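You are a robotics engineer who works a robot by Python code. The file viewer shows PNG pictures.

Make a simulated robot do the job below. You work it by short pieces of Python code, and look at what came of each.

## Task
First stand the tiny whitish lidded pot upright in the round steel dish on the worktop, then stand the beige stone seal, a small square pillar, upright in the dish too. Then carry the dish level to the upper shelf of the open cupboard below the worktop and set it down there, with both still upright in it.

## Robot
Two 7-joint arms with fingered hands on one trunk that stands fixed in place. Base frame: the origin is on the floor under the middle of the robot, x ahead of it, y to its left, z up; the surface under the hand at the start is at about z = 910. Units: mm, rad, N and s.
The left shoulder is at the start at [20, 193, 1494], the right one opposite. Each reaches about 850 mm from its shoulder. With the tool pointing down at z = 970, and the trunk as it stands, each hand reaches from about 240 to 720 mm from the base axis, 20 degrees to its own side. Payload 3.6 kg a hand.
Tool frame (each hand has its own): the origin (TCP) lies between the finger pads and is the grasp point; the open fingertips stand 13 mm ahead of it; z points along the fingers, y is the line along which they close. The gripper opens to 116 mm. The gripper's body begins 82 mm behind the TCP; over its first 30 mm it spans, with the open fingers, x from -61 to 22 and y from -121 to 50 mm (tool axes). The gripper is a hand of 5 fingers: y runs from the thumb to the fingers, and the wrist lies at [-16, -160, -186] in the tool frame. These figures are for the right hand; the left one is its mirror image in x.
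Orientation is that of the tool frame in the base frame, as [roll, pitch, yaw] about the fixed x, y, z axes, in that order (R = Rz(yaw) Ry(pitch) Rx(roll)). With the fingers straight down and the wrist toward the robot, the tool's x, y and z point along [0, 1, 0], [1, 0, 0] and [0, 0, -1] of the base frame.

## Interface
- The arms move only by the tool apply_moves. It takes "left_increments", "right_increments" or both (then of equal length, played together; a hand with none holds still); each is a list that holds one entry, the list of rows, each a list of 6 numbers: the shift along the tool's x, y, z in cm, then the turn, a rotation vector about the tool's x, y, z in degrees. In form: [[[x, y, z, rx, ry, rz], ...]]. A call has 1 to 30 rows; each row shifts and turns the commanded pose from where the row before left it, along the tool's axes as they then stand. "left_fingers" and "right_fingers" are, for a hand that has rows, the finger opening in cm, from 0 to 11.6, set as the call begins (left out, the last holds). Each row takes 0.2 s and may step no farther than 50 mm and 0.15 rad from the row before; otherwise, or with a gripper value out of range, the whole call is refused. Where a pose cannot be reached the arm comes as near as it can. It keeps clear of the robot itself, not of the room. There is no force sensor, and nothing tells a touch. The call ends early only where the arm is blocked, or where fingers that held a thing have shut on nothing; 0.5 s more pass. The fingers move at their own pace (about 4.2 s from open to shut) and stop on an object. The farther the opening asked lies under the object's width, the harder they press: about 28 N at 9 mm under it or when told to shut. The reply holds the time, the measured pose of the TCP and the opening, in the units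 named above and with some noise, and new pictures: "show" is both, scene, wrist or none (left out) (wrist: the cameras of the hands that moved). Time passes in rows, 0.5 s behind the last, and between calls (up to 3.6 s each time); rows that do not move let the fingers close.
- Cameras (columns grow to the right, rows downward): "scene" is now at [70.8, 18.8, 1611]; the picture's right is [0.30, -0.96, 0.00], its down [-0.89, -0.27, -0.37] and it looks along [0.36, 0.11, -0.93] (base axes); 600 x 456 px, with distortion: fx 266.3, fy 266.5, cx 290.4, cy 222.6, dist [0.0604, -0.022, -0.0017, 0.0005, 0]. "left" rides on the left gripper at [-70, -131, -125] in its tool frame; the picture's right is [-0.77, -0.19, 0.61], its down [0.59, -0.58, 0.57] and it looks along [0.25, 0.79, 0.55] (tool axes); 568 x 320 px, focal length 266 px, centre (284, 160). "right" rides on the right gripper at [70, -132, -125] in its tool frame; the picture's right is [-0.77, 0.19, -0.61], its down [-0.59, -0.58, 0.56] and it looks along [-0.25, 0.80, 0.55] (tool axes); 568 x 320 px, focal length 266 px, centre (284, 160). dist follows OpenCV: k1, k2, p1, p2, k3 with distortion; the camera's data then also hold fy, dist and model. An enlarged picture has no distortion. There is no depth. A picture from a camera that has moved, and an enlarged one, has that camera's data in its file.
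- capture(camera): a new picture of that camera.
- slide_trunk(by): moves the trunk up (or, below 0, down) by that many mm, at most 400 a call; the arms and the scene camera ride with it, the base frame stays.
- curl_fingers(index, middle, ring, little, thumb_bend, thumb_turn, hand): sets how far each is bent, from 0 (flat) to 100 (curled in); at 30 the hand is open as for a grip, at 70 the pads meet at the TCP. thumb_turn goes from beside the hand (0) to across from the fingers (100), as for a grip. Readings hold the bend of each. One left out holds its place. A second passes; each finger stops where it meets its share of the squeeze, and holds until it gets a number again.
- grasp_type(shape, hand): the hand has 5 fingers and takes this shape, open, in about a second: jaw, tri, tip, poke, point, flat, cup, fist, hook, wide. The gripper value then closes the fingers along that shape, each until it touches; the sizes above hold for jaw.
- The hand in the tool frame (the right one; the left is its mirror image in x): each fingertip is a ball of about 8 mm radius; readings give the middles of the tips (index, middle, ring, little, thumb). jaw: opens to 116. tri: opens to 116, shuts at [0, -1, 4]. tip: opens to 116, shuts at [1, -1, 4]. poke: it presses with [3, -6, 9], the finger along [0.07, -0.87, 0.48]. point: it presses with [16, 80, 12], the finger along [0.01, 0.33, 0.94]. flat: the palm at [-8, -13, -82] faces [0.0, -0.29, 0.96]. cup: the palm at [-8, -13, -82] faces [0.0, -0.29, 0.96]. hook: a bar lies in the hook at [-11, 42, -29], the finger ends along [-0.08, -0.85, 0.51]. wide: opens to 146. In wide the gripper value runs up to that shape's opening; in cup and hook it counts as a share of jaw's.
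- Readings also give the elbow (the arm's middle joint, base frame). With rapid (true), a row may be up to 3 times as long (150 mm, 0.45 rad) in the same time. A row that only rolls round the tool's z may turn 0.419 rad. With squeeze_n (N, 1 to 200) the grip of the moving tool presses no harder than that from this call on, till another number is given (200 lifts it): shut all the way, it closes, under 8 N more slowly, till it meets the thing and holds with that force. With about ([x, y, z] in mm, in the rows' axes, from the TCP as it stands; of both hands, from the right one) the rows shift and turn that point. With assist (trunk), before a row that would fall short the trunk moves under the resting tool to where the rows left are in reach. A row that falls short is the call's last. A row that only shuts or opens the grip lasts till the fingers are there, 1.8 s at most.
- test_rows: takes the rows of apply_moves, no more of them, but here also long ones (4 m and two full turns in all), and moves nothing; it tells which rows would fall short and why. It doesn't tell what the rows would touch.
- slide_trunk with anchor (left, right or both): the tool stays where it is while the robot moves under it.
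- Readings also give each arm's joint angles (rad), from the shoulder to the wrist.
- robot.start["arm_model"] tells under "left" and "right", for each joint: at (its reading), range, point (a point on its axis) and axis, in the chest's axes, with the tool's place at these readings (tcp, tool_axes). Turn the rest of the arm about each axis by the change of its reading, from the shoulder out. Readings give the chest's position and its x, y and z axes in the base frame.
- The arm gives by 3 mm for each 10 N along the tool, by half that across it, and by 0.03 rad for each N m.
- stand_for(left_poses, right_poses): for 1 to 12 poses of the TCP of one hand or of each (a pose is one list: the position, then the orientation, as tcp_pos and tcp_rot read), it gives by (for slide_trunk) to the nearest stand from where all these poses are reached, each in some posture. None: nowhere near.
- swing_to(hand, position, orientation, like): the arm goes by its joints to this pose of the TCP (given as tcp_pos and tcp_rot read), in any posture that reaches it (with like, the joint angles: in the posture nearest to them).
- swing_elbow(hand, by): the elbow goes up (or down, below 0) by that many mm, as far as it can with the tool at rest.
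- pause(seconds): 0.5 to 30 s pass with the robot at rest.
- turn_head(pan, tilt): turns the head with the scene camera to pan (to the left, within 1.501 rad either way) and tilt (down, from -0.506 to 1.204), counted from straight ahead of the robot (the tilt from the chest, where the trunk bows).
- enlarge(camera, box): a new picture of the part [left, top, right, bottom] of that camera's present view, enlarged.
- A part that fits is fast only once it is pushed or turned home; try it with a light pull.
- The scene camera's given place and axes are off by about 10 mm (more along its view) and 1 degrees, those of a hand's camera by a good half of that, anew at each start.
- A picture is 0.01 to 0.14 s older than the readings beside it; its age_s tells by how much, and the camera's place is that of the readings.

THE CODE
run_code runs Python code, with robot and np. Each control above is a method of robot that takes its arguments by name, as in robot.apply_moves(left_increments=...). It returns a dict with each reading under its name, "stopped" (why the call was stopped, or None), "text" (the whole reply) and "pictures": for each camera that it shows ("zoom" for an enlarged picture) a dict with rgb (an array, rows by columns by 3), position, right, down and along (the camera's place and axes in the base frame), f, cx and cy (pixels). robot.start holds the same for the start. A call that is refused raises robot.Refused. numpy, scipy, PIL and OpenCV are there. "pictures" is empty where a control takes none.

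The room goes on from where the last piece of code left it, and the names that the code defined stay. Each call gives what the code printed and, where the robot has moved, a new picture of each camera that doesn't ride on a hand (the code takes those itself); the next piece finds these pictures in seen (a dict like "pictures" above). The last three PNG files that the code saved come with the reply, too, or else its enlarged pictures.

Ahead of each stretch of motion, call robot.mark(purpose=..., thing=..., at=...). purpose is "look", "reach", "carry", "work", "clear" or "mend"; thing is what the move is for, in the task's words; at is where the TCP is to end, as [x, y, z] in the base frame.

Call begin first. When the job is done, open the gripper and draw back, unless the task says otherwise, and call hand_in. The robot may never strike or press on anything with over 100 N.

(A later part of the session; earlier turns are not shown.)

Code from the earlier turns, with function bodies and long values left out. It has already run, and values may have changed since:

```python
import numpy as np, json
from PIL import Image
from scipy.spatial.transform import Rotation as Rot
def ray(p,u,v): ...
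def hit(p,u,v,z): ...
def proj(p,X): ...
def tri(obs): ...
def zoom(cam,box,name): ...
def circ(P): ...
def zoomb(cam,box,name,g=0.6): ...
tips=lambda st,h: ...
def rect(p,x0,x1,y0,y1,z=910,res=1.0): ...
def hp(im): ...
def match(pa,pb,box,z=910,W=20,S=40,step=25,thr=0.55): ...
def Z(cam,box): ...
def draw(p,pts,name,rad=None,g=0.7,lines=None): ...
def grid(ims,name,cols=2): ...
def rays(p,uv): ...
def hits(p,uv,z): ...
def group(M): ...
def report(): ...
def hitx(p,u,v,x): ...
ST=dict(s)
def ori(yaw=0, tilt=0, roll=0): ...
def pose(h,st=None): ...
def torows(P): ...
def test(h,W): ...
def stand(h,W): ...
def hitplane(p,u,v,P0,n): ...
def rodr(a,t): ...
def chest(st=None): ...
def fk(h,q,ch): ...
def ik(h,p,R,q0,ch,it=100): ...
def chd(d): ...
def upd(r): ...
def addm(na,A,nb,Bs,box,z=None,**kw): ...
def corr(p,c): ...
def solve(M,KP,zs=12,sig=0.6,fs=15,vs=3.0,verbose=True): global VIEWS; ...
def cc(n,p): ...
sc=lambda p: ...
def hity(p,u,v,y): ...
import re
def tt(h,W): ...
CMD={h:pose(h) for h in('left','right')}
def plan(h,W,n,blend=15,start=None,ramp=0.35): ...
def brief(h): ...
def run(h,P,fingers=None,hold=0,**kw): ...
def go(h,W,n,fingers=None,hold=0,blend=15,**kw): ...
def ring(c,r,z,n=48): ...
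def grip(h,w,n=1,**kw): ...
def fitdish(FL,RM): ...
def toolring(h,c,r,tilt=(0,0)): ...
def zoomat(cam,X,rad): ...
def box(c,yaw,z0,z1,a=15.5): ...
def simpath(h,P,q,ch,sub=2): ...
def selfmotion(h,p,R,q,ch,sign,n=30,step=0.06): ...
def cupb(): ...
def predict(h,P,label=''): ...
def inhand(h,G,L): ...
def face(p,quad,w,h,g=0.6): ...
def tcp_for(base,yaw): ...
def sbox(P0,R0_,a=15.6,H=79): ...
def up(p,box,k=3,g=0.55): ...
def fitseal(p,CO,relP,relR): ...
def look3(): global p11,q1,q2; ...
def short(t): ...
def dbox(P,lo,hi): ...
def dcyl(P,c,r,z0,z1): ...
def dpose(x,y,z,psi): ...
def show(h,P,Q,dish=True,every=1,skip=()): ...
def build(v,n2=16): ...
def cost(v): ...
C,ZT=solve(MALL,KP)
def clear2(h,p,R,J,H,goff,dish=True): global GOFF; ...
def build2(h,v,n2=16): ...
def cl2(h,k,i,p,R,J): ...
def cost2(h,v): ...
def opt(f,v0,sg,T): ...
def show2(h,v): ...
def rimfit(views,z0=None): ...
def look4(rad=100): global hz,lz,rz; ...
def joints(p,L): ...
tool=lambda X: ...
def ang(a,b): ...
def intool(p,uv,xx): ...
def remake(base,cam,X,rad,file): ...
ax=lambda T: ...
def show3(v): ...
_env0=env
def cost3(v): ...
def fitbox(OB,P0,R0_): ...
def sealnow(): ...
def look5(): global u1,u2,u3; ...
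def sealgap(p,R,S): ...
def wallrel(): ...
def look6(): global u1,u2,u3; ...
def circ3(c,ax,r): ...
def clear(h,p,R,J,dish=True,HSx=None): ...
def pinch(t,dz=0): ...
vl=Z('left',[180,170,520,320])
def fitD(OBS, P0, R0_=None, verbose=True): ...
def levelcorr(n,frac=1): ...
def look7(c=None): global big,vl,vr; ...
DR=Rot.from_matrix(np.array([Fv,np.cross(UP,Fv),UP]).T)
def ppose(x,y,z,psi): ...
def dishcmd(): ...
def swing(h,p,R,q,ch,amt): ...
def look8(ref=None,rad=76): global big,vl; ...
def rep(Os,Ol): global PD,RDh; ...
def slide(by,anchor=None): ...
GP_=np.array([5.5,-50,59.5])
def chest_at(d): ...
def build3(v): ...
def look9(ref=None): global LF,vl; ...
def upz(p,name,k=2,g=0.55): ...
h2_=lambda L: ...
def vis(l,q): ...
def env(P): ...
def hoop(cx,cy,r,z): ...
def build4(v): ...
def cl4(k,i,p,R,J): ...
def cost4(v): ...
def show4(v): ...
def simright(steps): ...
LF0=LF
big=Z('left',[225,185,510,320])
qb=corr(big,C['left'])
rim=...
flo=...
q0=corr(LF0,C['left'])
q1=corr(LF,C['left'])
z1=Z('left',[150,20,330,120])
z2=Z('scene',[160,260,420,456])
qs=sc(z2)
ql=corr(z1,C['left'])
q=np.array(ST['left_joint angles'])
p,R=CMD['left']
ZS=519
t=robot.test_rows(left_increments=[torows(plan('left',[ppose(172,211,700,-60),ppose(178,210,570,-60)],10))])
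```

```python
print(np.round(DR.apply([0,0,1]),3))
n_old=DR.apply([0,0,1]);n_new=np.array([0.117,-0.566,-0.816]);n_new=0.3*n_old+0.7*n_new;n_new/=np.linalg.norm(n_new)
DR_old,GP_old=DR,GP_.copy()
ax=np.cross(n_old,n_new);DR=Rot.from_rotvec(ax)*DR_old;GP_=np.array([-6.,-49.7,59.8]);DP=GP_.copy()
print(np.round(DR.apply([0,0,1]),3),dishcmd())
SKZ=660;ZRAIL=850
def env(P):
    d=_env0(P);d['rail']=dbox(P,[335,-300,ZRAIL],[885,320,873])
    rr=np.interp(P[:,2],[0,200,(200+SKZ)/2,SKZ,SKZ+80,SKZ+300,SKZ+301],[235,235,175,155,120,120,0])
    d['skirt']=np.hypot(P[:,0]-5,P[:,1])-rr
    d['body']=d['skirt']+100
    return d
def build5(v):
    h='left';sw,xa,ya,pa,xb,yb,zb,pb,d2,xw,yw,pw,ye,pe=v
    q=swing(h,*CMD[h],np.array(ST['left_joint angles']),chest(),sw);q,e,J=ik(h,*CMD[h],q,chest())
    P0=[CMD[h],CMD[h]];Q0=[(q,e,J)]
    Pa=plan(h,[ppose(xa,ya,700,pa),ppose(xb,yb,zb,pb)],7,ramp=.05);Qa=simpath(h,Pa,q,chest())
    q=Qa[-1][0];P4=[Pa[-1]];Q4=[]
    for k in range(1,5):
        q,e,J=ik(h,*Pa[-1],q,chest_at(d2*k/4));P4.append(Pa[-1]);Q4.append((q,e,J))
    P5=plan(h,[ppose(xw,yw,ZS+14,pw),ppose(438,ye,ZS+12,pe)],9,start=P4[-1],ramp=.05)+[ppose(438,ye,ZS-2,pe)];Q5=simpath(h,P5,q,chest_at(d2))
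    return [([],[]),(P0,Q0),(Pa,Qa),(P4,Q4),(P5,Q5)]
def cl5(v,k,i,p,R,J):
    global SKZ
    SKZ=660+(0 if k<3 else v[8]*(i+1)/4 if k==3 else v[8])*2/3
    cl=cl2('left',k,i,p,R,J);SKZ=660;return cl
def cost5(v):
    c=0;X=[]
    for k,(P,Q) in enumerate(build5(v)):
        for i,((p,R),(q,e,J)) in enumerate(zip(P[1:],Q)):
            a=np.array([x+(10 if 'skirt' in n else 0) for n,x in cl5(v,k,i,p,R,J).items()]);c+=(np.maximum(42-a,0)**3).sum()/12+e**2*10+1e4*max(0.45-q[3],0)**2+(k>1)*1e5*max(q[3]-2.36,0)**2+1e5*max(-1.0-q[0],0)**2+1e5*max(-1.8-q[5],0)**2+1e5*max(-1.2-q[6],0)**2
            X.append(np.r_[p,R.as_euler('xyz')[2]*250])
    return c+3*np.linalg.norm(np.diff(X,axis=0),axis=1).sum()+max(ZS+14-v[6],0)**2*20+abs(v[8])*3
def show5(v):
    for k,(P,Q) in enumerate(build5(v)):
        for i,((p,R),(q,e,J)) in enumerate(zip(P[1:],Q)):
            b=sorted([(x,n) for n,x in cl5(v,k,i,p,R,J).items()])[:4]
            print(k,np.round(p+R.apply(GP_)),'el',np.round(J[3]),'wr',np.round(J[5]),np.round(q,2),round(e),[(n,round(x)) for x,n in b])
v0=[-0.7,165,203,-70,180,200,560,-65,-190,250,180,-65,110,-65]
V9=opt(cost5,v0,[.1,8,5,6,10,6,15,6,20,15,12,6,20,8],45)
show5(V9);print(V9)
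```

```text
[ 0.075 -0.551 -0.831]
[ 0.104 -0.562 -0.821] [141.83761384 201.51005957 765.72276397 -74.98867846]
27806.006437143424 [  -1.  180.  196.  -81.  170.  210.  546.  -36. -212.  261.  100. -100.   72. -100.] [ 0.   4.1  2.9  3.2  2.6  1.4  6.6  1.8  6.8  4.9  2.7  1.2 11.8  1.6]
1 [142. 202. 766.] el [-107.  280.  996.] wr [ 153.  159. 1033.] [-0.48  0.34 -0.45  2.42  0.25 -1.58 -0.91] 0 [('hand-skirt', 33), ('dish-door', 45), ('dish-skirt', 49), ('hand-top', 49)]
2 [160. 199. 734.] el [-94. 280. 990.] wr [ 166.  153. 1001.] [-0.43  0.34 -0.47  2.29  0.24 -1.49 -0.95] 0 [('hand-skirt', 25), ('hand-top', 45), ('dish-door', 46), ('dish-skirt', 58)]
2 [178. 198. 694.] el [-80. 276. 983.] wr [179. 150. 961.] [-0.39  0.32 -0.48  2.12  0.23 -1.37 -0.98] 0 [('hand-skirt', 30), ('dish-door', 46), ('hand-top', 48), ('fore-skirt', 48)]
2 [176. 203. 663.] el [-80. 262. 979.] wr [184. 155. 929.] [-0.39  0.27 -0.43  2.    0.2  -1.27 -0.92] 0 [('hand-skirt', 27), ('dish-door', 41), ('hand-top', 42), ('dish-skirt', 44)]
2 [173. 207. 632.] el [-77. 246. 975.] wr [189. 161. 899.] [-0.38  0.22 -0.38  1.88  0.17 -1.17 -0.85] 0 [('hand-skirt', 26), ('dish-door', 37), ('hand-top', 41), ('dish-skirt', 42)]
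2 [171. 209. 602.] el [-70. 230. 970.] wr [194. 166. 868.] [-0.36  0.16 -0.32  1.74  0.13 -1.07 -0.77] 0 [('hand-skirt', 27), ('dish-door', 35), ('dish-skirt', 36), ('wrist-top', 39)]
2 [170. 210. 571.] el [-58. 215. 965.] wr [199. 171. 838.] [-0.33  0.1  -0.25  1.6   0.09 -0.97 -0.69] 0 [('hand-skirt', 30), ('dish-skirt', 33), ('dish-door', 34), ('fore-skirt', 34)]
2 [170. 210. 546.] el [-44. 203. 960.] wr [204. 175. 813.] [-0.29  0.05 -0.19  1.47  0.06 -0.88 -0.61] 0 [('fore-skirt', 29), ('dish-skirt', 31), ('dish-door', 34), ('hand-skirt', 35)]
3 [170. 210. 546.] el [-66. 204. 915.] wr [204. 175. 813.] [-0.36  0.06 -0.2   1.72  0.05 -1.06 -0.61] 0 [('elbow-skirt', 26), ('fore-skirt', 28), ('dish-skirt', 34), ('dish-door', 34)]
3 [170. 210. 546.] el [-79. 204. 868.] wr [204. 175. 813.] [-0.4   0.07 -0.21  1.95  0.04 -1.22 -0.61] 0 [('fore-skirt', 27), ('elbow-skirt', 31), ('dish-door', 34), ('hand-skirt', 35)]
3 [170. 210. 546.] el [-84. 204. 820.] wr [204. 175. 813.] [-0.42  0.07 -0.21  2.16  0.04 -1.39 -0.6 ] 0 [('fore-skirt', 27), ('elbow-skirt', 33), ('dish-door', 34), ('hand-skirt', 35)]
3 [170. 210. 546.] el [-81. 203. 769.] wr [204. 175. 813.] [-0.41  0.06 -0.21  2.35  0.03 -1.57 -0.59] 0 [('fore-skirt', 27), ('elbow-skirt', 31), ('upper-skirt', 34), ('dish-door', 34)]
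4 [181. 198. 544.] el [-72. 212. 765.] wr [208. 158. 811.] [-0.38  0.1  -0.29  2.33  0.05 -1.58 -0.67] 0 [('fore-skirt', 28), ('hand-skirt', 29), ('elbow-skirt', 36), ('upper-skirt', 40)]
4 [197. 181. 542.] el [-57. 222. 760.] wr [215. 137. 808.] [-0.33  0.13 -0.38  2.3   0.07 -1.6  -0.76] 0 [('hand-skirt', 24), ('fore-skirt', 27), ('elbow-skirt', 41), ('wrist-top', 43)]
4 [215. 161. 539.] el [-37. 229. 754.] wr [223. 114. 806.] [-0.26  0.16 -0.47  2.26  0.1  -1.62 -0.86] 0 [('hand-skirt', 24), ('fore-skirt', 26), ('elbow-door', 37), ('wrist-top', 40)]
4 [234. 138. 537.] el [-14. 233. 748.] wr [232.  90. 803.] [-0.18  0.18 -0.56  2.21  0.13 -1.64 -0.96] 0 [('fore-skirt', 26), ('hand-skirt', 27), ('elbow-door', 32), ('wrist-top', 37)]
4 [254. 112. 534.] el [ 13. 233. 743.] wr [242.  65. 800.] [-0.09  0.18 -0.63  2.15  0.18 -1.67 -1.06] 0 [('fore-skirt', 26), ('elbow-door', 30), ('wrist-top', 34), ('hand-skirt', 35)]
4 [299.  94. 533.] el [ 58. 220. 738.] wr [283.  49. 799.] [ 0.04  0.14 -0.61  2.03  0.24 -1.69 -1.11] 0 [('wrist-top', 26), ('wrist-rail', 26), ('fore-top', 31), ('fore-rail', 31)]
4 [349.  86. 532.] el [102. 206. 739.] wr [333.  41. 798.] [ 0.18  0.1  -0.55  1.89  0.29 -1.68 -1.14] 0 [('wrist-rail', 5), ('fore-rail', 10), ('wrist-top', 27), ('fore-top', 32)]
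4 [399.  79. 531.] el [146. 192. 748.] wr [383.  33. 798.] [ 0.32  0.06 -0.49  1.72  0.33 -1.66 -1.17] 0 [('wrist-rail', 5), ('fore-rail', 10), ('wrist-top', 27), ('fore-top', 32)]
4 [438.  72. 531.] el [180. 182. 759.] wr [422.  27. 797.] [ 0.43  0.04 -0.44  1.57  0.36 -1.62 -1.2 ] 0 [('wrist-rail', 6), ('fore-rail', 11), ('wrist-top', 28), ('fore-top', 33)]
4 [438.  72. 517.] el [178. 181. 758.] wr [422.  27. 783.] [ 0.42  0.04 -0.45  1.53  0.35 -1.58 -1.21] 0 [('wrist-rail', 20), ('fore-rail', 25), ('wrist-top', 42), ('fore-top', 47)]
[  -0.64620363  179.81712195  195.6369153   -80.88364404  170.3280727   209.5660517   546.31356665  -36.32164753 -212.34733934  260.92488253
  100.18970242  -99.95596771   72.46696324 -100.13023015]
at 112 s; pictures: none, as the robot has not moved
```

```python
z3=Z('left',[0,0,240,135]);q3=corr(z3,C['left'])
seg=lambda a,b:np.linspace(a,b,30)
LL=[seg([337,-263,z],[337,150,z]) for z in (820,835,850)]+[seg([279,-250,873],[279,150,873])]
im=draw(q3,[],None,g=0.5,lines=LL);im2=draw(q3,[],None,g=0.5)
Image.fromarray(np.hstack([np.array(im),np.array(im2)])).save('a.png')
ZRAIL=875
def full(u):
    sw,xa,ya,xb,yb,zb,pb,d2,xw,yw,ye=u
    return [sw,xa,ya,-75+(pb+75)*0.35,xb,yb,zb,pb,d2,xw,yw,pb,ye,pb]
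def c6(u):
    v=full(u);return cost5(v)+max(-62-u[6],0)**2*30+max(u[6]+48,0)**2*30+(u[8]-260)**2
U=opt(c6,[-0.7,165,203,178,203,545,-55,-200,260,170,100],[.1,8,5,10,6,10,6,20,5,12,20],35)
V9=full(U);ZRAIL=852;show5(V9);print(V9)
```

```text
6040.522905362233 [  -1.  176.  206.  183.  203.  534.  -63. -186.  259.  192.  178.] [0.  2.8 1.7 1.9 1.7 1.9 0.9 6.9 3.3 3.7 6.7]
1 [142. 202. 766.] el [-115.  261.  995.] wr [ 153.  159. 1033.] [-0.5   0.28 -0.41  2.41  0.23 -1.6  -0.98] 0 [('hand-skirt', 33), ('dish-door', 45), ('dish-skirt', 49), ('hand-top', 49)]
2 [155. 203. 740.] el [-107.  257.  990.] wr [ 165.  159. 1007.] [-0.48  0.27 -0.4   2.31  0.21 -1.52 -0.98] 0 [('hand-skirt', 23), ('hand-top', 39), ('dish-door', 42), ('dish-skirt', 58)]
2 [170. 205. 709.] el [-95. 252. 983.] wr [179. 158. 975.] [-0.44  0.24 -0.39  2.18  0.2  -1.43 -0.98] 0 [('hand-skirt', 28), ('dish-door', 39), ('hand-top', 43), ('dish-skirt', 63)]
2 [177. 205. 673.] el [-87. 246. 979.] wr [186. 158. 940.] [-0.41  0.22 -0.38  2.04  0.19 -1.32 -0.98] 0 [('hand-skirt', 30), ('dish-door', 38), ('hand-top', 40), ('fore-skirt', 41)]
2 [179. 205. 637.] el [-79. 241. 975.] wr [189. 158. 903.] [-0.39  0.2  -0.37  1.89  0.18 -1.2  -0.98] 0 [('hand-skirt', 30), ('dish-door', 38), ('fore-skirt', 40), ('hand-top', 40)]
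2 [180. 204. 600.] el [-68. 234. 970.] wr [192. 157. 867.] [-0.35  0.17 -0.37  1.74  0.18 -1.08 -0.98] 0 [('hand-skirt', 29), ('dish-skirt', 38), ('fore-skirt', 38), ('dish-door', 39)]
2 [182. 203. 564.] el [-52. 227. 964.] wr [195. 157. 830.] [-0.31  0.15 -0.35  1.56  0.18 -0.97 -0.98] 0 [('hand-skirt', 29), ('dish-skirt', 35), ('fore-skirt', 37), ('dish-door', 39)]
2 [183. 203. 534.] el [-36. 221. 960.] wr [197. 157. 800.] [-0.26  0.12 -0.34  1.41  0.18 -0.86 -0.98] 0 [('hand-skirt', 27), ('dish-skirt', 33), ('elbow-skirt', 35), ('fore-skirt', 36)]
3 [183. 203. 534.] el [-57. 226. 920.] wr [197. 157. 800.] [-0.32  0.14 -0.34  1.65  0.16 -1.02 -0.95] 0 [('hand-skirt', 29), ('dish-skirt', 35), ('fore-skirt', 35), ('dish-door', 40)]
3 [183. 203. 534.] el [-71. 229. 880.] wr [197. 157. 800.] [-0.37  0.16 -0.34  1.86  0.15 -1.16 -0.93] 0 [('hand-skirt', 29), ('fore-skirt', 35), ('dish-skirt', 38), ('dish-door', 40)]
3 [183. 203. 534.] el [-79. 232. 839.] wr [197. 157. 800.] [-0.4   0.17 -0.34  2.05  0.14 -1.31 -0.91] 0 [('hand-skirt', 29), ('fore-skirt', 36), ('elbow-door', 39), ('dish-door', 40)]
3 [183. 203. 534.] el [-82. 232. 796.] wr [197. 157. 800.] [-0.41  0.17 -0.34  2.22  0.13 -1.45 -0.9 ] 0 [('hand-skirt', 29), ('fore-skirt', 36), ('elbow-door', 38), ('dish-door', 40)]
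4 [206. 199. 534.] el [-59. 229. 786.] wr [220. 153. 800.] [-0.33  0.15 -0.33  2.18  0.14 -1.49 -0.89] 0 [('fore-skirt', 38), ('elbow-door', 40), ('dish-door', 41), ('hand-skirt', 43)]
4 [236. 195. 533.] el [-28. 225. 776.] wr [250. 149. 800.] [-0.23  0.13 -0.3   2.12  0.15 -1.52 -0.89] 0 [('wrist-top', 31), ('fore-top', 36), ('elbow-skirt', 37), ('fore-skirt', 41)]
4 [266. 191. 533.] el [  2. 221. 769.] wr [280. 145. 799.] [-0.14  0.11 -0.28  2.05  0.16 -1.55 -0.88] 0 [('wrist-top', 26), ('wrist-rail', 29), ('elbow-skirt', 31), ('fore-top', 31)]
4 [295. 189. 533.] el [ 32. 217. 765.] wr [310. 143. 799.] [-0.05  0.1  -0.26  1.97  0.17 -1.56 -0.88] 0 [('wrist-rail', 12), ('fore-rail', 17), ('wrist-top', 26), ('elbow-skirt', 29)]
4 [325. 187. 532.] el [ 62. 214. 764.] wr [340. 141. 799.] [ 0.04  0.09 -0.23  1.88  0.19 -1.56 -0.88] 0 [('wrist-rail', 6), ('fore-rail', 11), ('wrist-top', 26), ('fore-top', 31)]
4 [355. 184. 532.] el [ 91. 211. 765.] wr [370. 138. 798.] [ 0.13  0.08 -0.21  1.79  0.2  -1.55 -0.89] 0 [('wrist-rail', 7), ('fore-rail', 12), ('wrist-top', 27), ('fore-top', 32)]
4 [385. 182. 532.] el [120. 208. 770.] wr [399. 136. 798.] [ 0.22  0.08 -0.18  1.69  0.21 -1.54 -0.89] 0 [('wrist-rail', 7), ('fore-rail', 12), ('wrist-top', 27), ('fore-top', 32)]
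4 [415. 180. 531.] el [149. 204. 776.] wr [429. 134. 798.] [ 0.32  0.07 -0.16  1.57  0.23 -1.51 -0.9 ] 0 [('wrist-rail', 7), ('fore-rail', 12), ('wrist-top', 27), ('fore-top', 32)]
4 [438. 178. 531.] el [172. 201. 783.] wr [452. 132. 797.] [ 0.39  0.07 -0.15  1.48  0.24 -1.49 -0.9 ] 0 [('wrist-rail', 8), ('fore-rail', 13), ('wrist-top', 28), ('fore-top', 33)]
4 [438. 178. 517.] el [171. 201. 783.] wr [452. 132. 783.] [ 0.39  0.07 -0.15  1.43  0.23 -1.44 -0.91] 0 [('wrist-rail', 22), ('fore-rail', 24), ('wrist-top', 42), ('fore-top', 42)]
[np.float64(-0.7538817054238308), np.float64(175.8735999163349), np.float64(205.77928277867377), np.float64(-70.78281292857697), np.float64(183.01438734962449), np.float64(202.80444260325953), np.float64(533.9084792477009), np.float64(-62.95089408164851), np.float64(-186.07769760279905), np.float64(258.79038701269553), np.float64(191.57021749840214), np.float64(-62.95089408164851), np.float64(178.15792303618855), np.float64(-62.95089408164851)]
at 112 s; pictures: a.png
```

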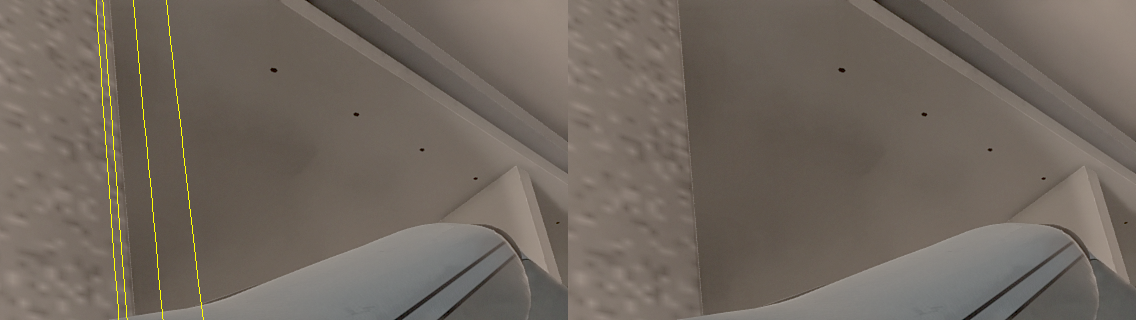

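```python
z4=Z('left',[5,10,100,64]);q4=corr(z4,C['left']);z5=Z('left',[20,266,160,320])
g=lambda z:(255*(z['rgb']/255.)**.45).astype(np.uint8)
Image.fromarray(np.hstack([g(z4),g(z5)])).save('a.png')
row=z4['rgb'][150:170].mean((0,2));print(np.round(row[200:290]))
for u,v in [(112,5),(134,310)]: print(hitx(q3,u,v,279),hitx(q3,u,v,337))
# worktop edge from the earlier view
for u,v in [(345,10),(385,180),(470,490)]: print('earlier lower edge',hitx(q0,u/2,v/2,279),hitx(q0,u/2,v/2,283))
for u,v in [(305,10),(350,180),(432,490)]: print('earlier upper edge',hit(q0,u/2,v/2,913.8))
```

```text
[58. 57. 57. 56. 56. 56. 56. 56. 55. 55. 55. 55. 55. 55. 55. 55. 55. 55. 55. 55. 55. 56. 56. 56. 56. 55. 55. 55. 55. 54. 54. 54. 53. 53. 53. 52. 52.
 52. 52. 52. 51. 52. 51. 51. 51. 51. 52. 51. 52. 51. 52. 52. 52. 52. 52. 52. 52. 52. 50. 48. 46. 45. 45. 48. 58. 50. 30. 27. 28. 28. 28. 28. 28. 28.
 28. 28. 28. 28. 28. 28. 28. 28. 28. 28. 28. 28. 28. 28. 28. 28.]
[ 279.         -109.16852619  870.24504164] [ 337.         -182.09688715  843.80908333]
[279.          20.34754464 871.0134788 ] [337.         -15.88520963 844.79524072]
earlier lower edge [ 279.         -243.23734317  871.59340058] [ 283.         -250.94178115  866.53301539]
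earlier lower edge [279.         -81.51662696 876.56667731] [283.        -86.0422972 871.6040464]
earlier lower edge [279.         132.30757981 872.90506682] [283.         131.9848188  867.87046362]
earlier upper edge [ 278.62270127 -206.98237982  913.8       ]
earlier upper edge [274.67497944 -63.24114344 913.8       ]
earlier upper edge [269.45016989 128.33567185 913.8       ]
at 112 s; pictures: a.png
```

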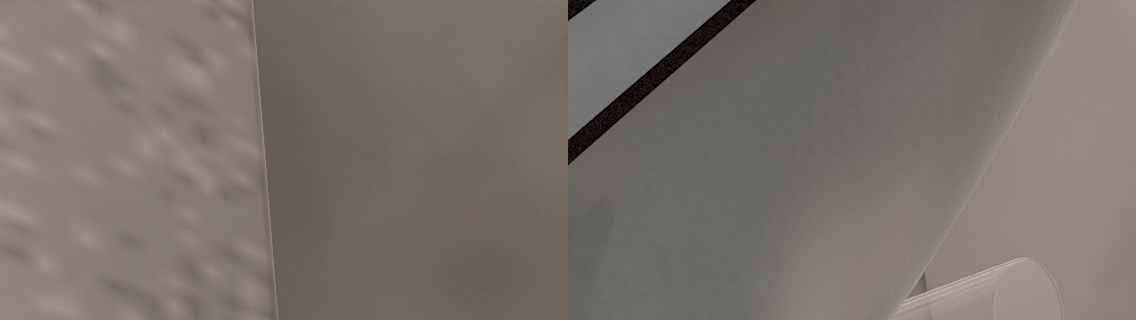

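```python
q5=corr(z5,C['left'])
for u,v in [(1025,258),(1062,310),(995,300),(905,300),(927,280)]: print((u,v),np.round(hit(q5,u-568,v,ZS)))
z6=Z('left',[80,281,150,320]);q6=corr(z6,C['left'])
Image.fromarray(g(z6)).resize((1136,640),Image.LANCZOS).save('a.png')
LL=[seg([x,-263,ZS],[x,309,ZS]) for x in (350,450,550,650,750,850)]+[seg([350,y,ZS],[850,y,ZS]) for y in (-200,-100,0,100,200,300)]
LL=[l[(l-q1['position'])@q1['along']>30] for l in LL]
draw(q1,[],None,g=.45,lines=LL).resize((1136,640),Image.LANCZOS).save('b.png')
```

```text
(1025, 258) [776. 166. 519.]
(1062, 310) [749. 200. 519.]
(995, 300) [810. 184. 519.]
(905, 300) [903. 168. 519.]
(927, 280) [877. 160. 519.]
at 112 s; pictures: a.png, b.png
```

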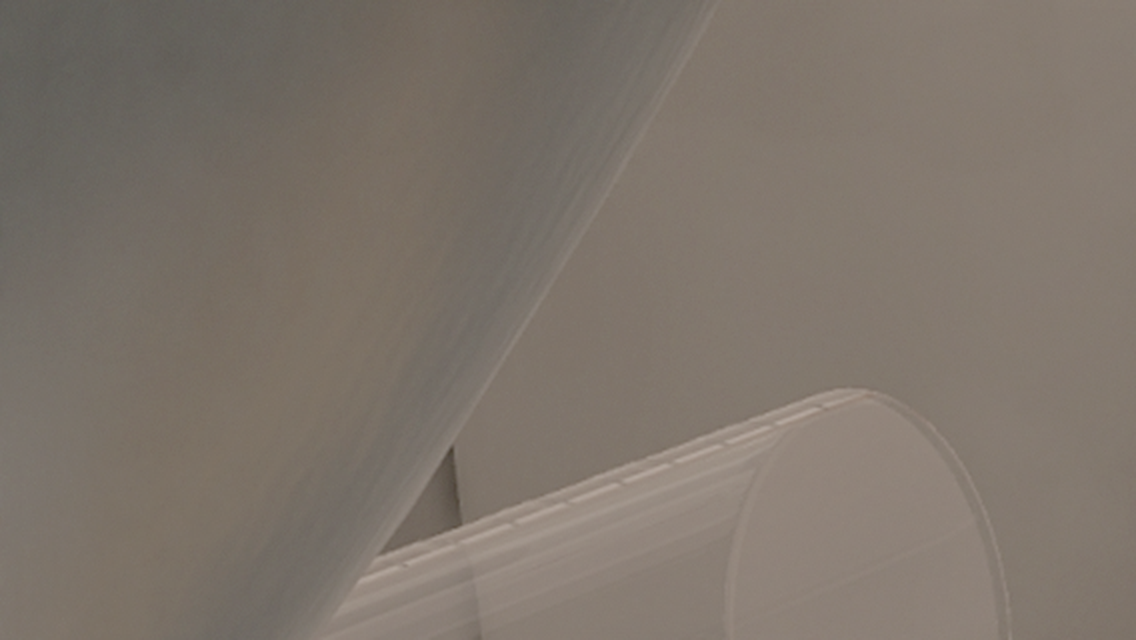

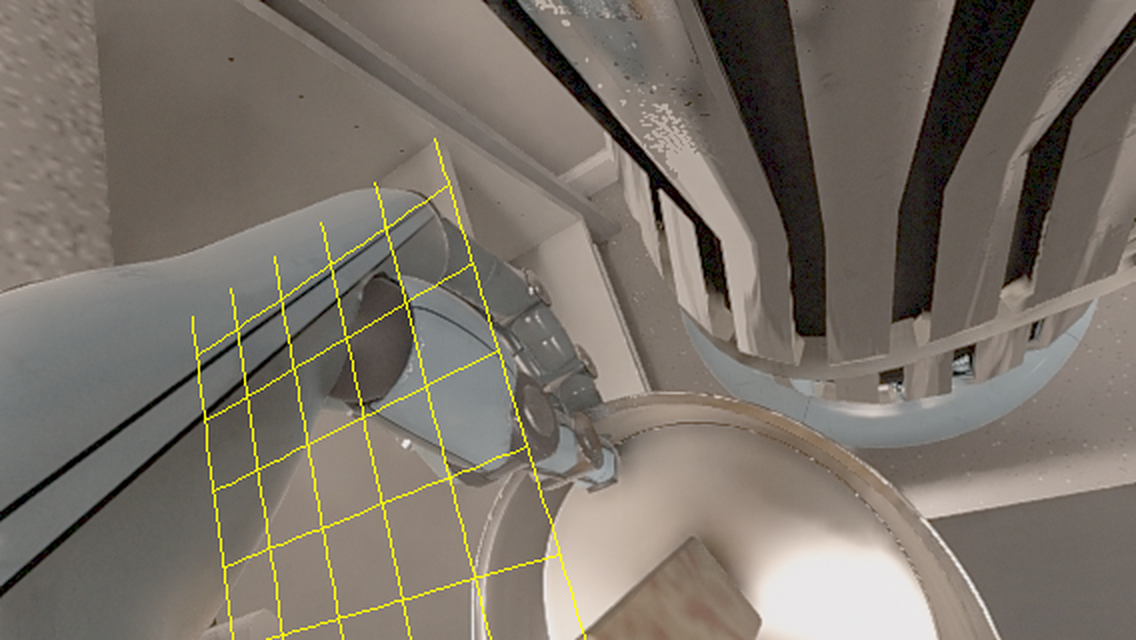

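```python
robot.mark(purpose='carry',thing='round steel dish',at=[490,90,542])
r=upd(robot.swing_elbow(hand='left',by=-23));print([l for l in r['text'].split('\n') if not l.startswith(('left_','right_'))])
brief('left');vl8=vl;look9(vl8)
```

```text
['t: 113.8', 'trunk travel left (down, up): [-458.0, 305.0]', 'chest position: [15.0, 1.4, 1264.8]', 'chest axes: [[0.9989, 0.0, -0.0475], [0.0, 1.0, -0.0003], [0.0475, 0.0003, 0.9989]]', 'head pan, tilt: [0.449, 0.899]']
left t 113.8 pos [161.9 128.7 788.7] err [ 0.2 -0.9  0.2] [-0.03  0.17  0.4 ] w 8.4 bend [72.0, 72.0, 73.0, 72.0, 63.0, 100.0] 
 tips [[-4.7, -0.4, 3.4], [10.0, 2.4, 5.6], [27.5, -2.6, -1.2], [42.8, 3.6, -16.2], [-0.7, -14.1, 3.9]] 
 q [-0.274, 0.677, -0.682, 2.426, 0.346, -1.464, -0.501] elbow [-41.1, 370.9, 1015.2] chest [15.0, 1.4, 1264.8] stopped None
if rigid: base [141.5 200.4 766. ] normal [0.029 0.021 0.999]
[('hand-skirt', 33), ('dish-door', 46), ('dish-skirt', 48), ('hand-top', 49), ('elbow-door', 81), ('dish-top', 91)]
at 114 s; pictures: scene, a.png, b.png
```

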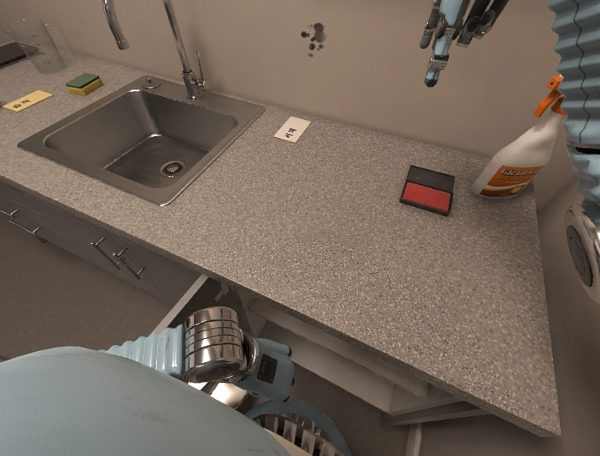

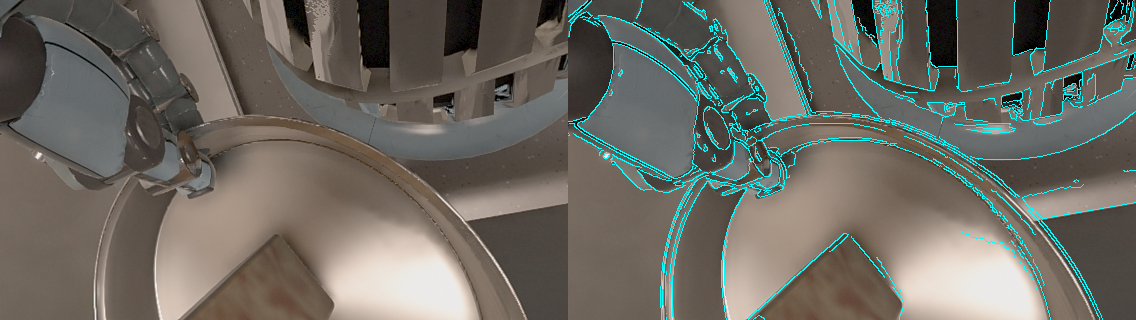

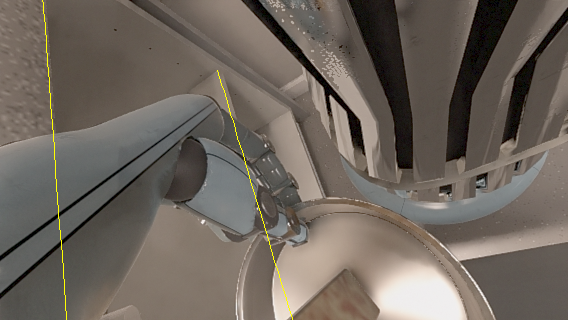

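```python
def build6(v):
    h='left';xa,ya,za,pa,xb,yb,zb,pb,d2,xw,yw,pw,ye,pe=v
    q=np.array(ST['left_joint angles'])
    Pa=plan(h,[ppose(xa,ya,za,pa),ppose(xb,yb,zb,pb)],9,ramp=.05);Qa=simpath(h,Pa,q,chest())
    q=Qa[-1][0];P4=[Pa[-1]];Q4=[]
    for k in range(1,5):
        q,e,J=ik(h,*Pa[-1],q,chest_at(d2*k/4));P4.append(Pa[-1]);Q4.append((q,e,J))
    P5=plan(h,[ppose(xw,yw,ZS+14,pw),ppose(442,ye,ZS+12,pe)],9,start=P4[-1],ramp=.05)+[ppose(442,ye,ZS-2,pe)];Q5=simpath(h,P5,q,chest_at(d2))
    return [([],[]),([],[]),(Pa,Qa),(P4,Q4),(P5,Q5)]
def cost6(v):
    c=0;X=[]
    for k,(P,Q) in enumerate(build6(v)):
        for i,((p,R),(q,e,J)) in enumerate(zip(P[1:],Q)):
            a=np.array([x+(10 if 'skirt' in n else 0)+(32 if n in('wrist-rail','fore-rail') else 0)+(12 if k==4 and n in('wrist-top','fore-top') else 0) for n,x in cl5(v,k,i,p,R,J).items()]);c+=(np.maximum(42-a,0)**3).sum()/12+e**2*10+1e4*max(0.45-q[3],0)**2+(k>2)*1e5*max(q[3]-2.25,0)**2+1e5*max(-1.0-q[0],0)**2+1e5*max(-1.8-q[5],0)**2+1e5*max(-0.9-q[6],0)**2
            X.append(np.r_[p,np.arctan2(*(R*DR).apply([1,0,0])[1::-1])*250])
    return c+3*np.linalg.norm(np.diff(X,axis=0),axis=1).sum()+max(ZS+14-v[6],0)**2*20+abs(v[8])*3+(v[9]-290)**2
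def show6(v):
    for k,(P,Q) in enumerate(build6(v)):
        for i,((p,R),(q,e,J)) in enumerate(zip(P[1:],Q)):
            b=sorted([(x,n) for n,x in cl5(v,k,i,p,R,J).items()])[:4]
            print(k,np.round(p+R.apply(GP_)),'el',np.round(J[3]),'wr',np.round(J[5]),np.round(q,2),round(e),[(n,round(x)) for x,n in b])
V10=opt(cost6,[168,203,660,-50,178,195,540,0,-170,290,160,0,120,0],[6,5,15,8,8,8,6,10,20,5,15,10,20,10],50)
show6(V10);print(V10)
print(robot.start['arm_model']['left']['slides'])
```

```text
3161.2483193108687 [ 183.  201.  603.  -71.  182.  196.  533.    2. -190.  291.  173.    4.  156.   14.] [1.8 1.2 5.5 1.4 1.3 0.9 0.5 1.1 3.3 1.8 2.1 1.2 6.9 4.1]
2 [152. 202. 727.] el [ -39.  365. 1012.] wr [162. 158. 994.] [-0.26  0.65 -0.7   2.28  0.31 -1.35 -0.53] 0 [('hand-skirt', 22), ('dish-door', 44), ('hand-top', 49), ('dish-skirt', 55)]
2 [164. 202. 678.] el [ -32.  352. 1002.] wr [174. 156. 944.] [-0.23  0.6  -0.72  2.09  0.29 -1.21 -0.56] 0 [('hand-skirt', 25), ('dish-door', 43), ('dish-skirt', 43), ('hand-top', 54)]
2 [177. 202. 628.] el [-20. 336. 990.] wr [185. 155. 895.] [-0.19  0.54 -0.73  1.87  0.28 -1.08 -0.58] 0 [('hand-skirt', 29), ('dish-skirt', 39), ('fore-door', 40), ('dish-door', 42)]
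2 [179. 205. 595.] el [-18. 316. 980.] wr [193. 159. 861.] [-0.19  0.46 -0.68  1.72  0.24 -0.99 -0.51] 0 [('hand-skirt', 29), ('fore-door', 33), ('dish-skirt', 37), ('dish-door', 38)]
2 [173. 208. 582.] el [-27. 297. 975.] wr [198. 167. 848.] [-0.22  0.39 -0.59  1.65  0.18 -0.96 -0.37] 0 [('hand-skirt', 28), ('dish-skirt', 35), ('dish-door', 36), ('fore-door', 37)]
2 [170. 207. 569.] el [-31. 277. 969.] wr [205. 174. 835.] [-0.23  0.32 -0.49  1.58  0.11 -0.94 -0.23] 0 [('dish-skirt', 32), ('hand-skirt', 35), ('wrist-top', 36), ('dish-door', 36)]
2 [171. 205. 556.] el [-29. 255. 963.] wr [212. 180. 822.] [-0.23  0.24 -0.39  1.5   0.04 -0.92 -0.08] 0 [('dish-skirt', 28), ('wrist-top', 36), ('dish-door', 39), ('fore-top', 41)]
2 [176. 200. 543.] el [-22. 234. 958.] wr [221. 186. 809.] [-0.21  0.16 -0.28  1.42 -0.04 -0.9   0.07] 0 [('dish-skirt', 27), ('wrist-top', 38), ('fore-top', 43), ('dish-door', 43)]
2 [182. 196. 533.] el [-12. 219. 955.] wr [230. 190. 799.] [-0.19  0.1  -0.2   1.35 -0.1  -0.88  0.2 ] 0 [('dish-skirt', 27), ('elbow-skirt', 30), ('wrist-top', 41), ('upper-skirt', 42)]
3 [182. 196. 533.] el [-35. 223. 913.] wr [230. 190. 799.] [-0.26  0.12 -0.2   1.59 -0.08 -1.05  0.17] 0 [('dish-skirt', 29), ('elbow-skirt', 37), ('wrist-top', 41), ('hand-shelf', 45)]
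3 [182. 196. 533.] el [-49. 226. 870.] wr [230. 190. 799.] [-0.3   0.13 -0.2   1.81 -0.07 -1.2   0.15] 0 [('dish-skirt', 32), ('wrist-top', 41), ('elbow-door', 41), ('elbow-skirt', 43)]
3 [182. 196. 533.] el [-56. 229. 827.] wr [230. 190. 799.] [-0.32  0.14 -0.19  2.   -0.06 -1.35  0.13] 0 [('dish-skirt', 38), ('elbow-door', 39), ('wrist-top', 41), ('hand-shelf', 45)]
3 [182. 196. 533.] el [-56. 231. 782.] wr [230. 190. 799.] [-0.33  0.14 -0.19  2.18 -0.06 -1.51  0.12] 0 [('elbow-door', 38), ('wrist-top', 41), ('dish-skirt', 42), ('hand-shelf', 45)]
4 [206. 191. 533.] el [-32. 228. 773.] wr [253. 186. 799.] [-0.25  0.13 -0.18  2.14 -0.06 -1.54  0.13] 0 [('wrist-top', 30), ('fore-top', 35), ('elbow-door', 39), ('elbow-skirt', 41)]
4 [236. 185. 533.] el [ -0. 223. 766.] wr [284. 180. 799.] [-0.15  0.11 -0.17  2.06 -0.07 -1.57  0.14] 0 [('wrist-top', 26), ('wrist-rail', 27), ('fore-top', 31), ('fore-rail', 32)]
4 [266. 179. 533.] el [ 31. 219. 761.] wr [314. 174. 799.] [-0.06  0.09 -0.15  1.99 -0.07 -1.59  0.15] 0 [('wrist-rail', 10), ('fore-rail', 15), ('wrist-top', 26), ('elbow-skirt', 30)]
4 [297. 173. 533.] el [ 61. 214. 760.] wr [344. 169. 799.] [ 0.04  0.08 -0.13  1.9  -0.08 -1.59  0.17] 0 [('wrist-rail', 6), ('fore-rail', 11), ('wrist-top', 26), ('fore-top', 31)]
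4 [327. 169. 533.] el [ 91. 210. 761.] wr [375. 167. 799.] [ 0.13  0.07 -0.1   1.8  -0.08 -1.59  0.19] 0 [('wrist-rail', 6), ('fore-rail', 11), ('wrist-top', 26), ('fore-top', 31)]
4 [357. 166. 532.] el [121. 206. 765.] wr [405. 165. 798.] [ 0.22  0.06 -0.08  1.69 -0.09 -1.58  0.22] 0 [('wrist-rail', 7), ('fore-rail', 12), ('wrist-top', 27), ('fore-top', 32)]
4 [388. 162. 532.] el [150. 202. 772.] wr [436. 163. 798.] [ 0.32  0.06 -0.05  1.58 -0.09 -1.56  0.25] 0 [('wrist-rail', 7), ('fore-rail', 12), ('wrist-top', 27), ('fore-top', 32)]
4 [418. 159. 531.] el [180. 199. 782.] wr [466. 161. 798.] [ 0.41  0.06 -0.02  1.45 -0.1  -1.53  0.28] 0 [('wrist-rail', 7), ('fore-rail', 12), ('wrist-top', 27), ('fore-top', 32)]
4 [442. 156. 531.] el [203. 196. 792.] wr [490. 160. 797.] [ 0.49  0.06 -0.    1.33 -0.1  -1.5   0.3 ] 0 [('wrist-rail', 8), ('fore-rail', 11), ('wrist-top', 28), ('fore-top', 31)]
4 [442. 156. 517.] el [203. 195. 792.] wr [490. 160. 783.] [ 0.49  0.06 -0.    1.29 -0.1  -1.45  0.31] 0 [('fore-rail', 17), ('wrist-rail', 22), ('fore-top', 35), ('elbow-top', 40)]
[ 183.33365475  201.48050685  602.6153089   -70.99826212  181.94630683  196.26041528  532.95332036    2.37017857 -190.15062967  291.09915404
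  173.23845365    4.27043318  156.35143474   13.56370556]
[False, False, False, False, False, False, False]
at 114 s; pictures: none, as the robot has not moved
```

```python
def run2(PL,PR):
    a=dict(left_increments=[torows(PL)],right_increments=[torows(PR)])
    t=robot.test_rows(**a)['text']
    if not t.startswith('every row'): print('NOT RUN',t);return None
    r=upd(robot.apply_moves(**a));CMD['left']=PL[-1];CMD['right']=PR[-1]
    if r['stopped']: print(r['text']);CMD['left']=pose('left');CMD['right']=pose('right')
    print([l for l in r['text'].split('\n') if not re.match(r'(t:|left_|right_|trunk travel|chest|head pan)',l)])
    brief('left');brief('right');return r
qr=np.array(ST['right_joint angles']);xa,Ra,_,_=fk('right',qr,chest());xb,Rb,_,_=fk('right',qr+[0,0,0,0,0,0.33,0],chest())
Ra=Ra if isinstance(Ra,Rot) else Rot.from_matrix(Ra);Rb=Rb if isinstance(Rb,Rot) else Rot.from_matrix(Rb)
PR=plan('right',[(CMD['right'][0]+xb-xa,Rb*Ra.inv()*CMD['right'][1])],10,ramp=.45)
PL=plan('left',[ppose(166,204,700,-72),ppose(178,203,615,-66)],10,ramp=.45)
predict('left',PL,'L');predict('right',PR,'R');print(PR[-1][0])
robot.mark(purpose='carry',thing='round steel dish',at=[515,150,542])
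r=run2(PL,PR);vl8=vl;look9(vl8)
```

```text
L elbow min [-41. 326. 985.] max [ -20.  373. 1018.] end [-20. 326. 985.] [-0.19  0.5  -0.7   1.81  0.25 -1.04 -0.52] err 0.0
R elbow min [ 355. -185. 1190.] max [ 357. -178. 1195.] end [ 355. -178. 1190.] [ 1.27  0.23 -0.31  1.62  0.38 -1.5   0.63] err 0.0
[ 640.57209075   83.79364385 1275.95569779]
["left joints allow a turn about the tool's z of: [1.571, -0.349]", "right joints allow a turn about the tool's z of: [1.222, -1.222]"]
left t 116.3 pos [208.6 134.6 635.8] err [ 0.2  0.  -1. ] [-0.21  0.14  0.45] w 6.8 bend [72.0, 72.0, 73.0, 72.0, 63.0, 100.0] 
 tips [[-5.8, -0.1, 4.0], [10.3, 3.3, 4.0], [27.5, -2.6, -1.2], [42.8, 3.6, -16.2], [1.3, -14.1, 4.0]] 
 q [-0.194, 0.499, -0.7, 1.81, 0.253, -1.045, -0.52] elbow [-20.9, 325.0, 986.7] chest [15.0, 1.4, 1264.8] stopped None
right t 116.3 pos [ 640.1   85.1 1277. ] err [-0.5  1.3  1. ] [-0.06  0.06  0.1 ] w 115.8 bend [30.0, 30.0, 95.0, 96.0, 30.0, 98.0] 
 tips [[10.1, 65.7, 4.4], [-10.1, 65.7, 4.3], [-26.0, -27.4, -51.6], [-36.8, -29.2, -60.5], [-0.3, -67.0, 3.9]] 
 q [1.271, 0.229, -0.309, 1.616, 0.375, -1.504, 0.625] elbow [357.0, -179.1, 1189.8] chest [15.0, 1.4, 1264.8] stopped None
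if rigid: base [177.6 202.7 613.8] normal [0.002 0.004 1.   ]
[('hand-skirt', 28), ('dish-skirt', 36), ('fore-door', 37), ('dish-door', 40), ('wrist-top', 41), ('fore-top', 46)]
at 116 s; pictures: scene, a.png, b.png
```

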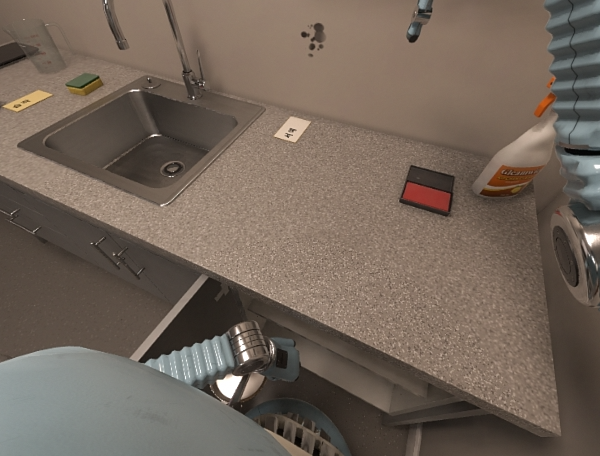

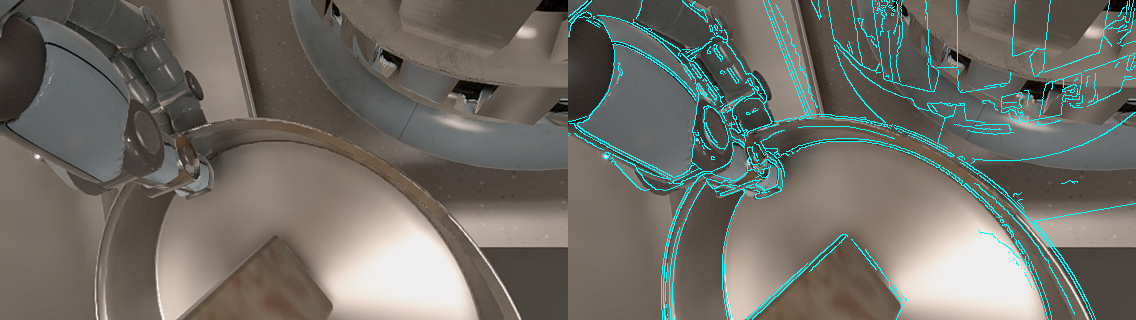

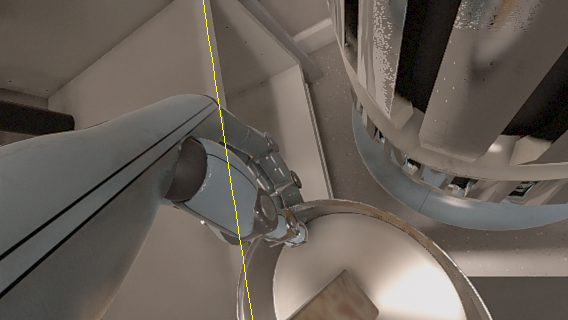

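```python
LF2=LF;q2=corr(LF,C['left']);print(q2['position'])
z7=Z('left',[0,0,284,160]);q7=corr(z7,C['left'])
LL=[seg([x,-263,ZS],[x,309,ZS]) for x in (350,450,550,650,750,850)]+[seg([350,y,ZS],[850,y,ZS]) for y in (-263,-200,-100,0,100,200,300)]
LL=[l[(l-q2['position'])@q2['along']>30] for l in LL]
Image.fromarray(np.vstack([np.array(draw(q2,[],None,g=.45,lines=LL)),g(z7)])).resize((1136,1280),Image.LANCZOS).save('a.png')
z8=Z('scene',[170,310,320,424]);q8=sc(z8);Image.fromarray((255*(z8['rgb']/255.)**.7).astype(np.uint8)).resize((1200,912),Image.LANCZOS).save('b.png')
print(np.round(hit(q2,74,122,ZS)))
```

```text
[116.26552889 134.90711995 809.22824423]
[ 763. -158.  519.]
at 116 s; pictures: a.png, b.png
```

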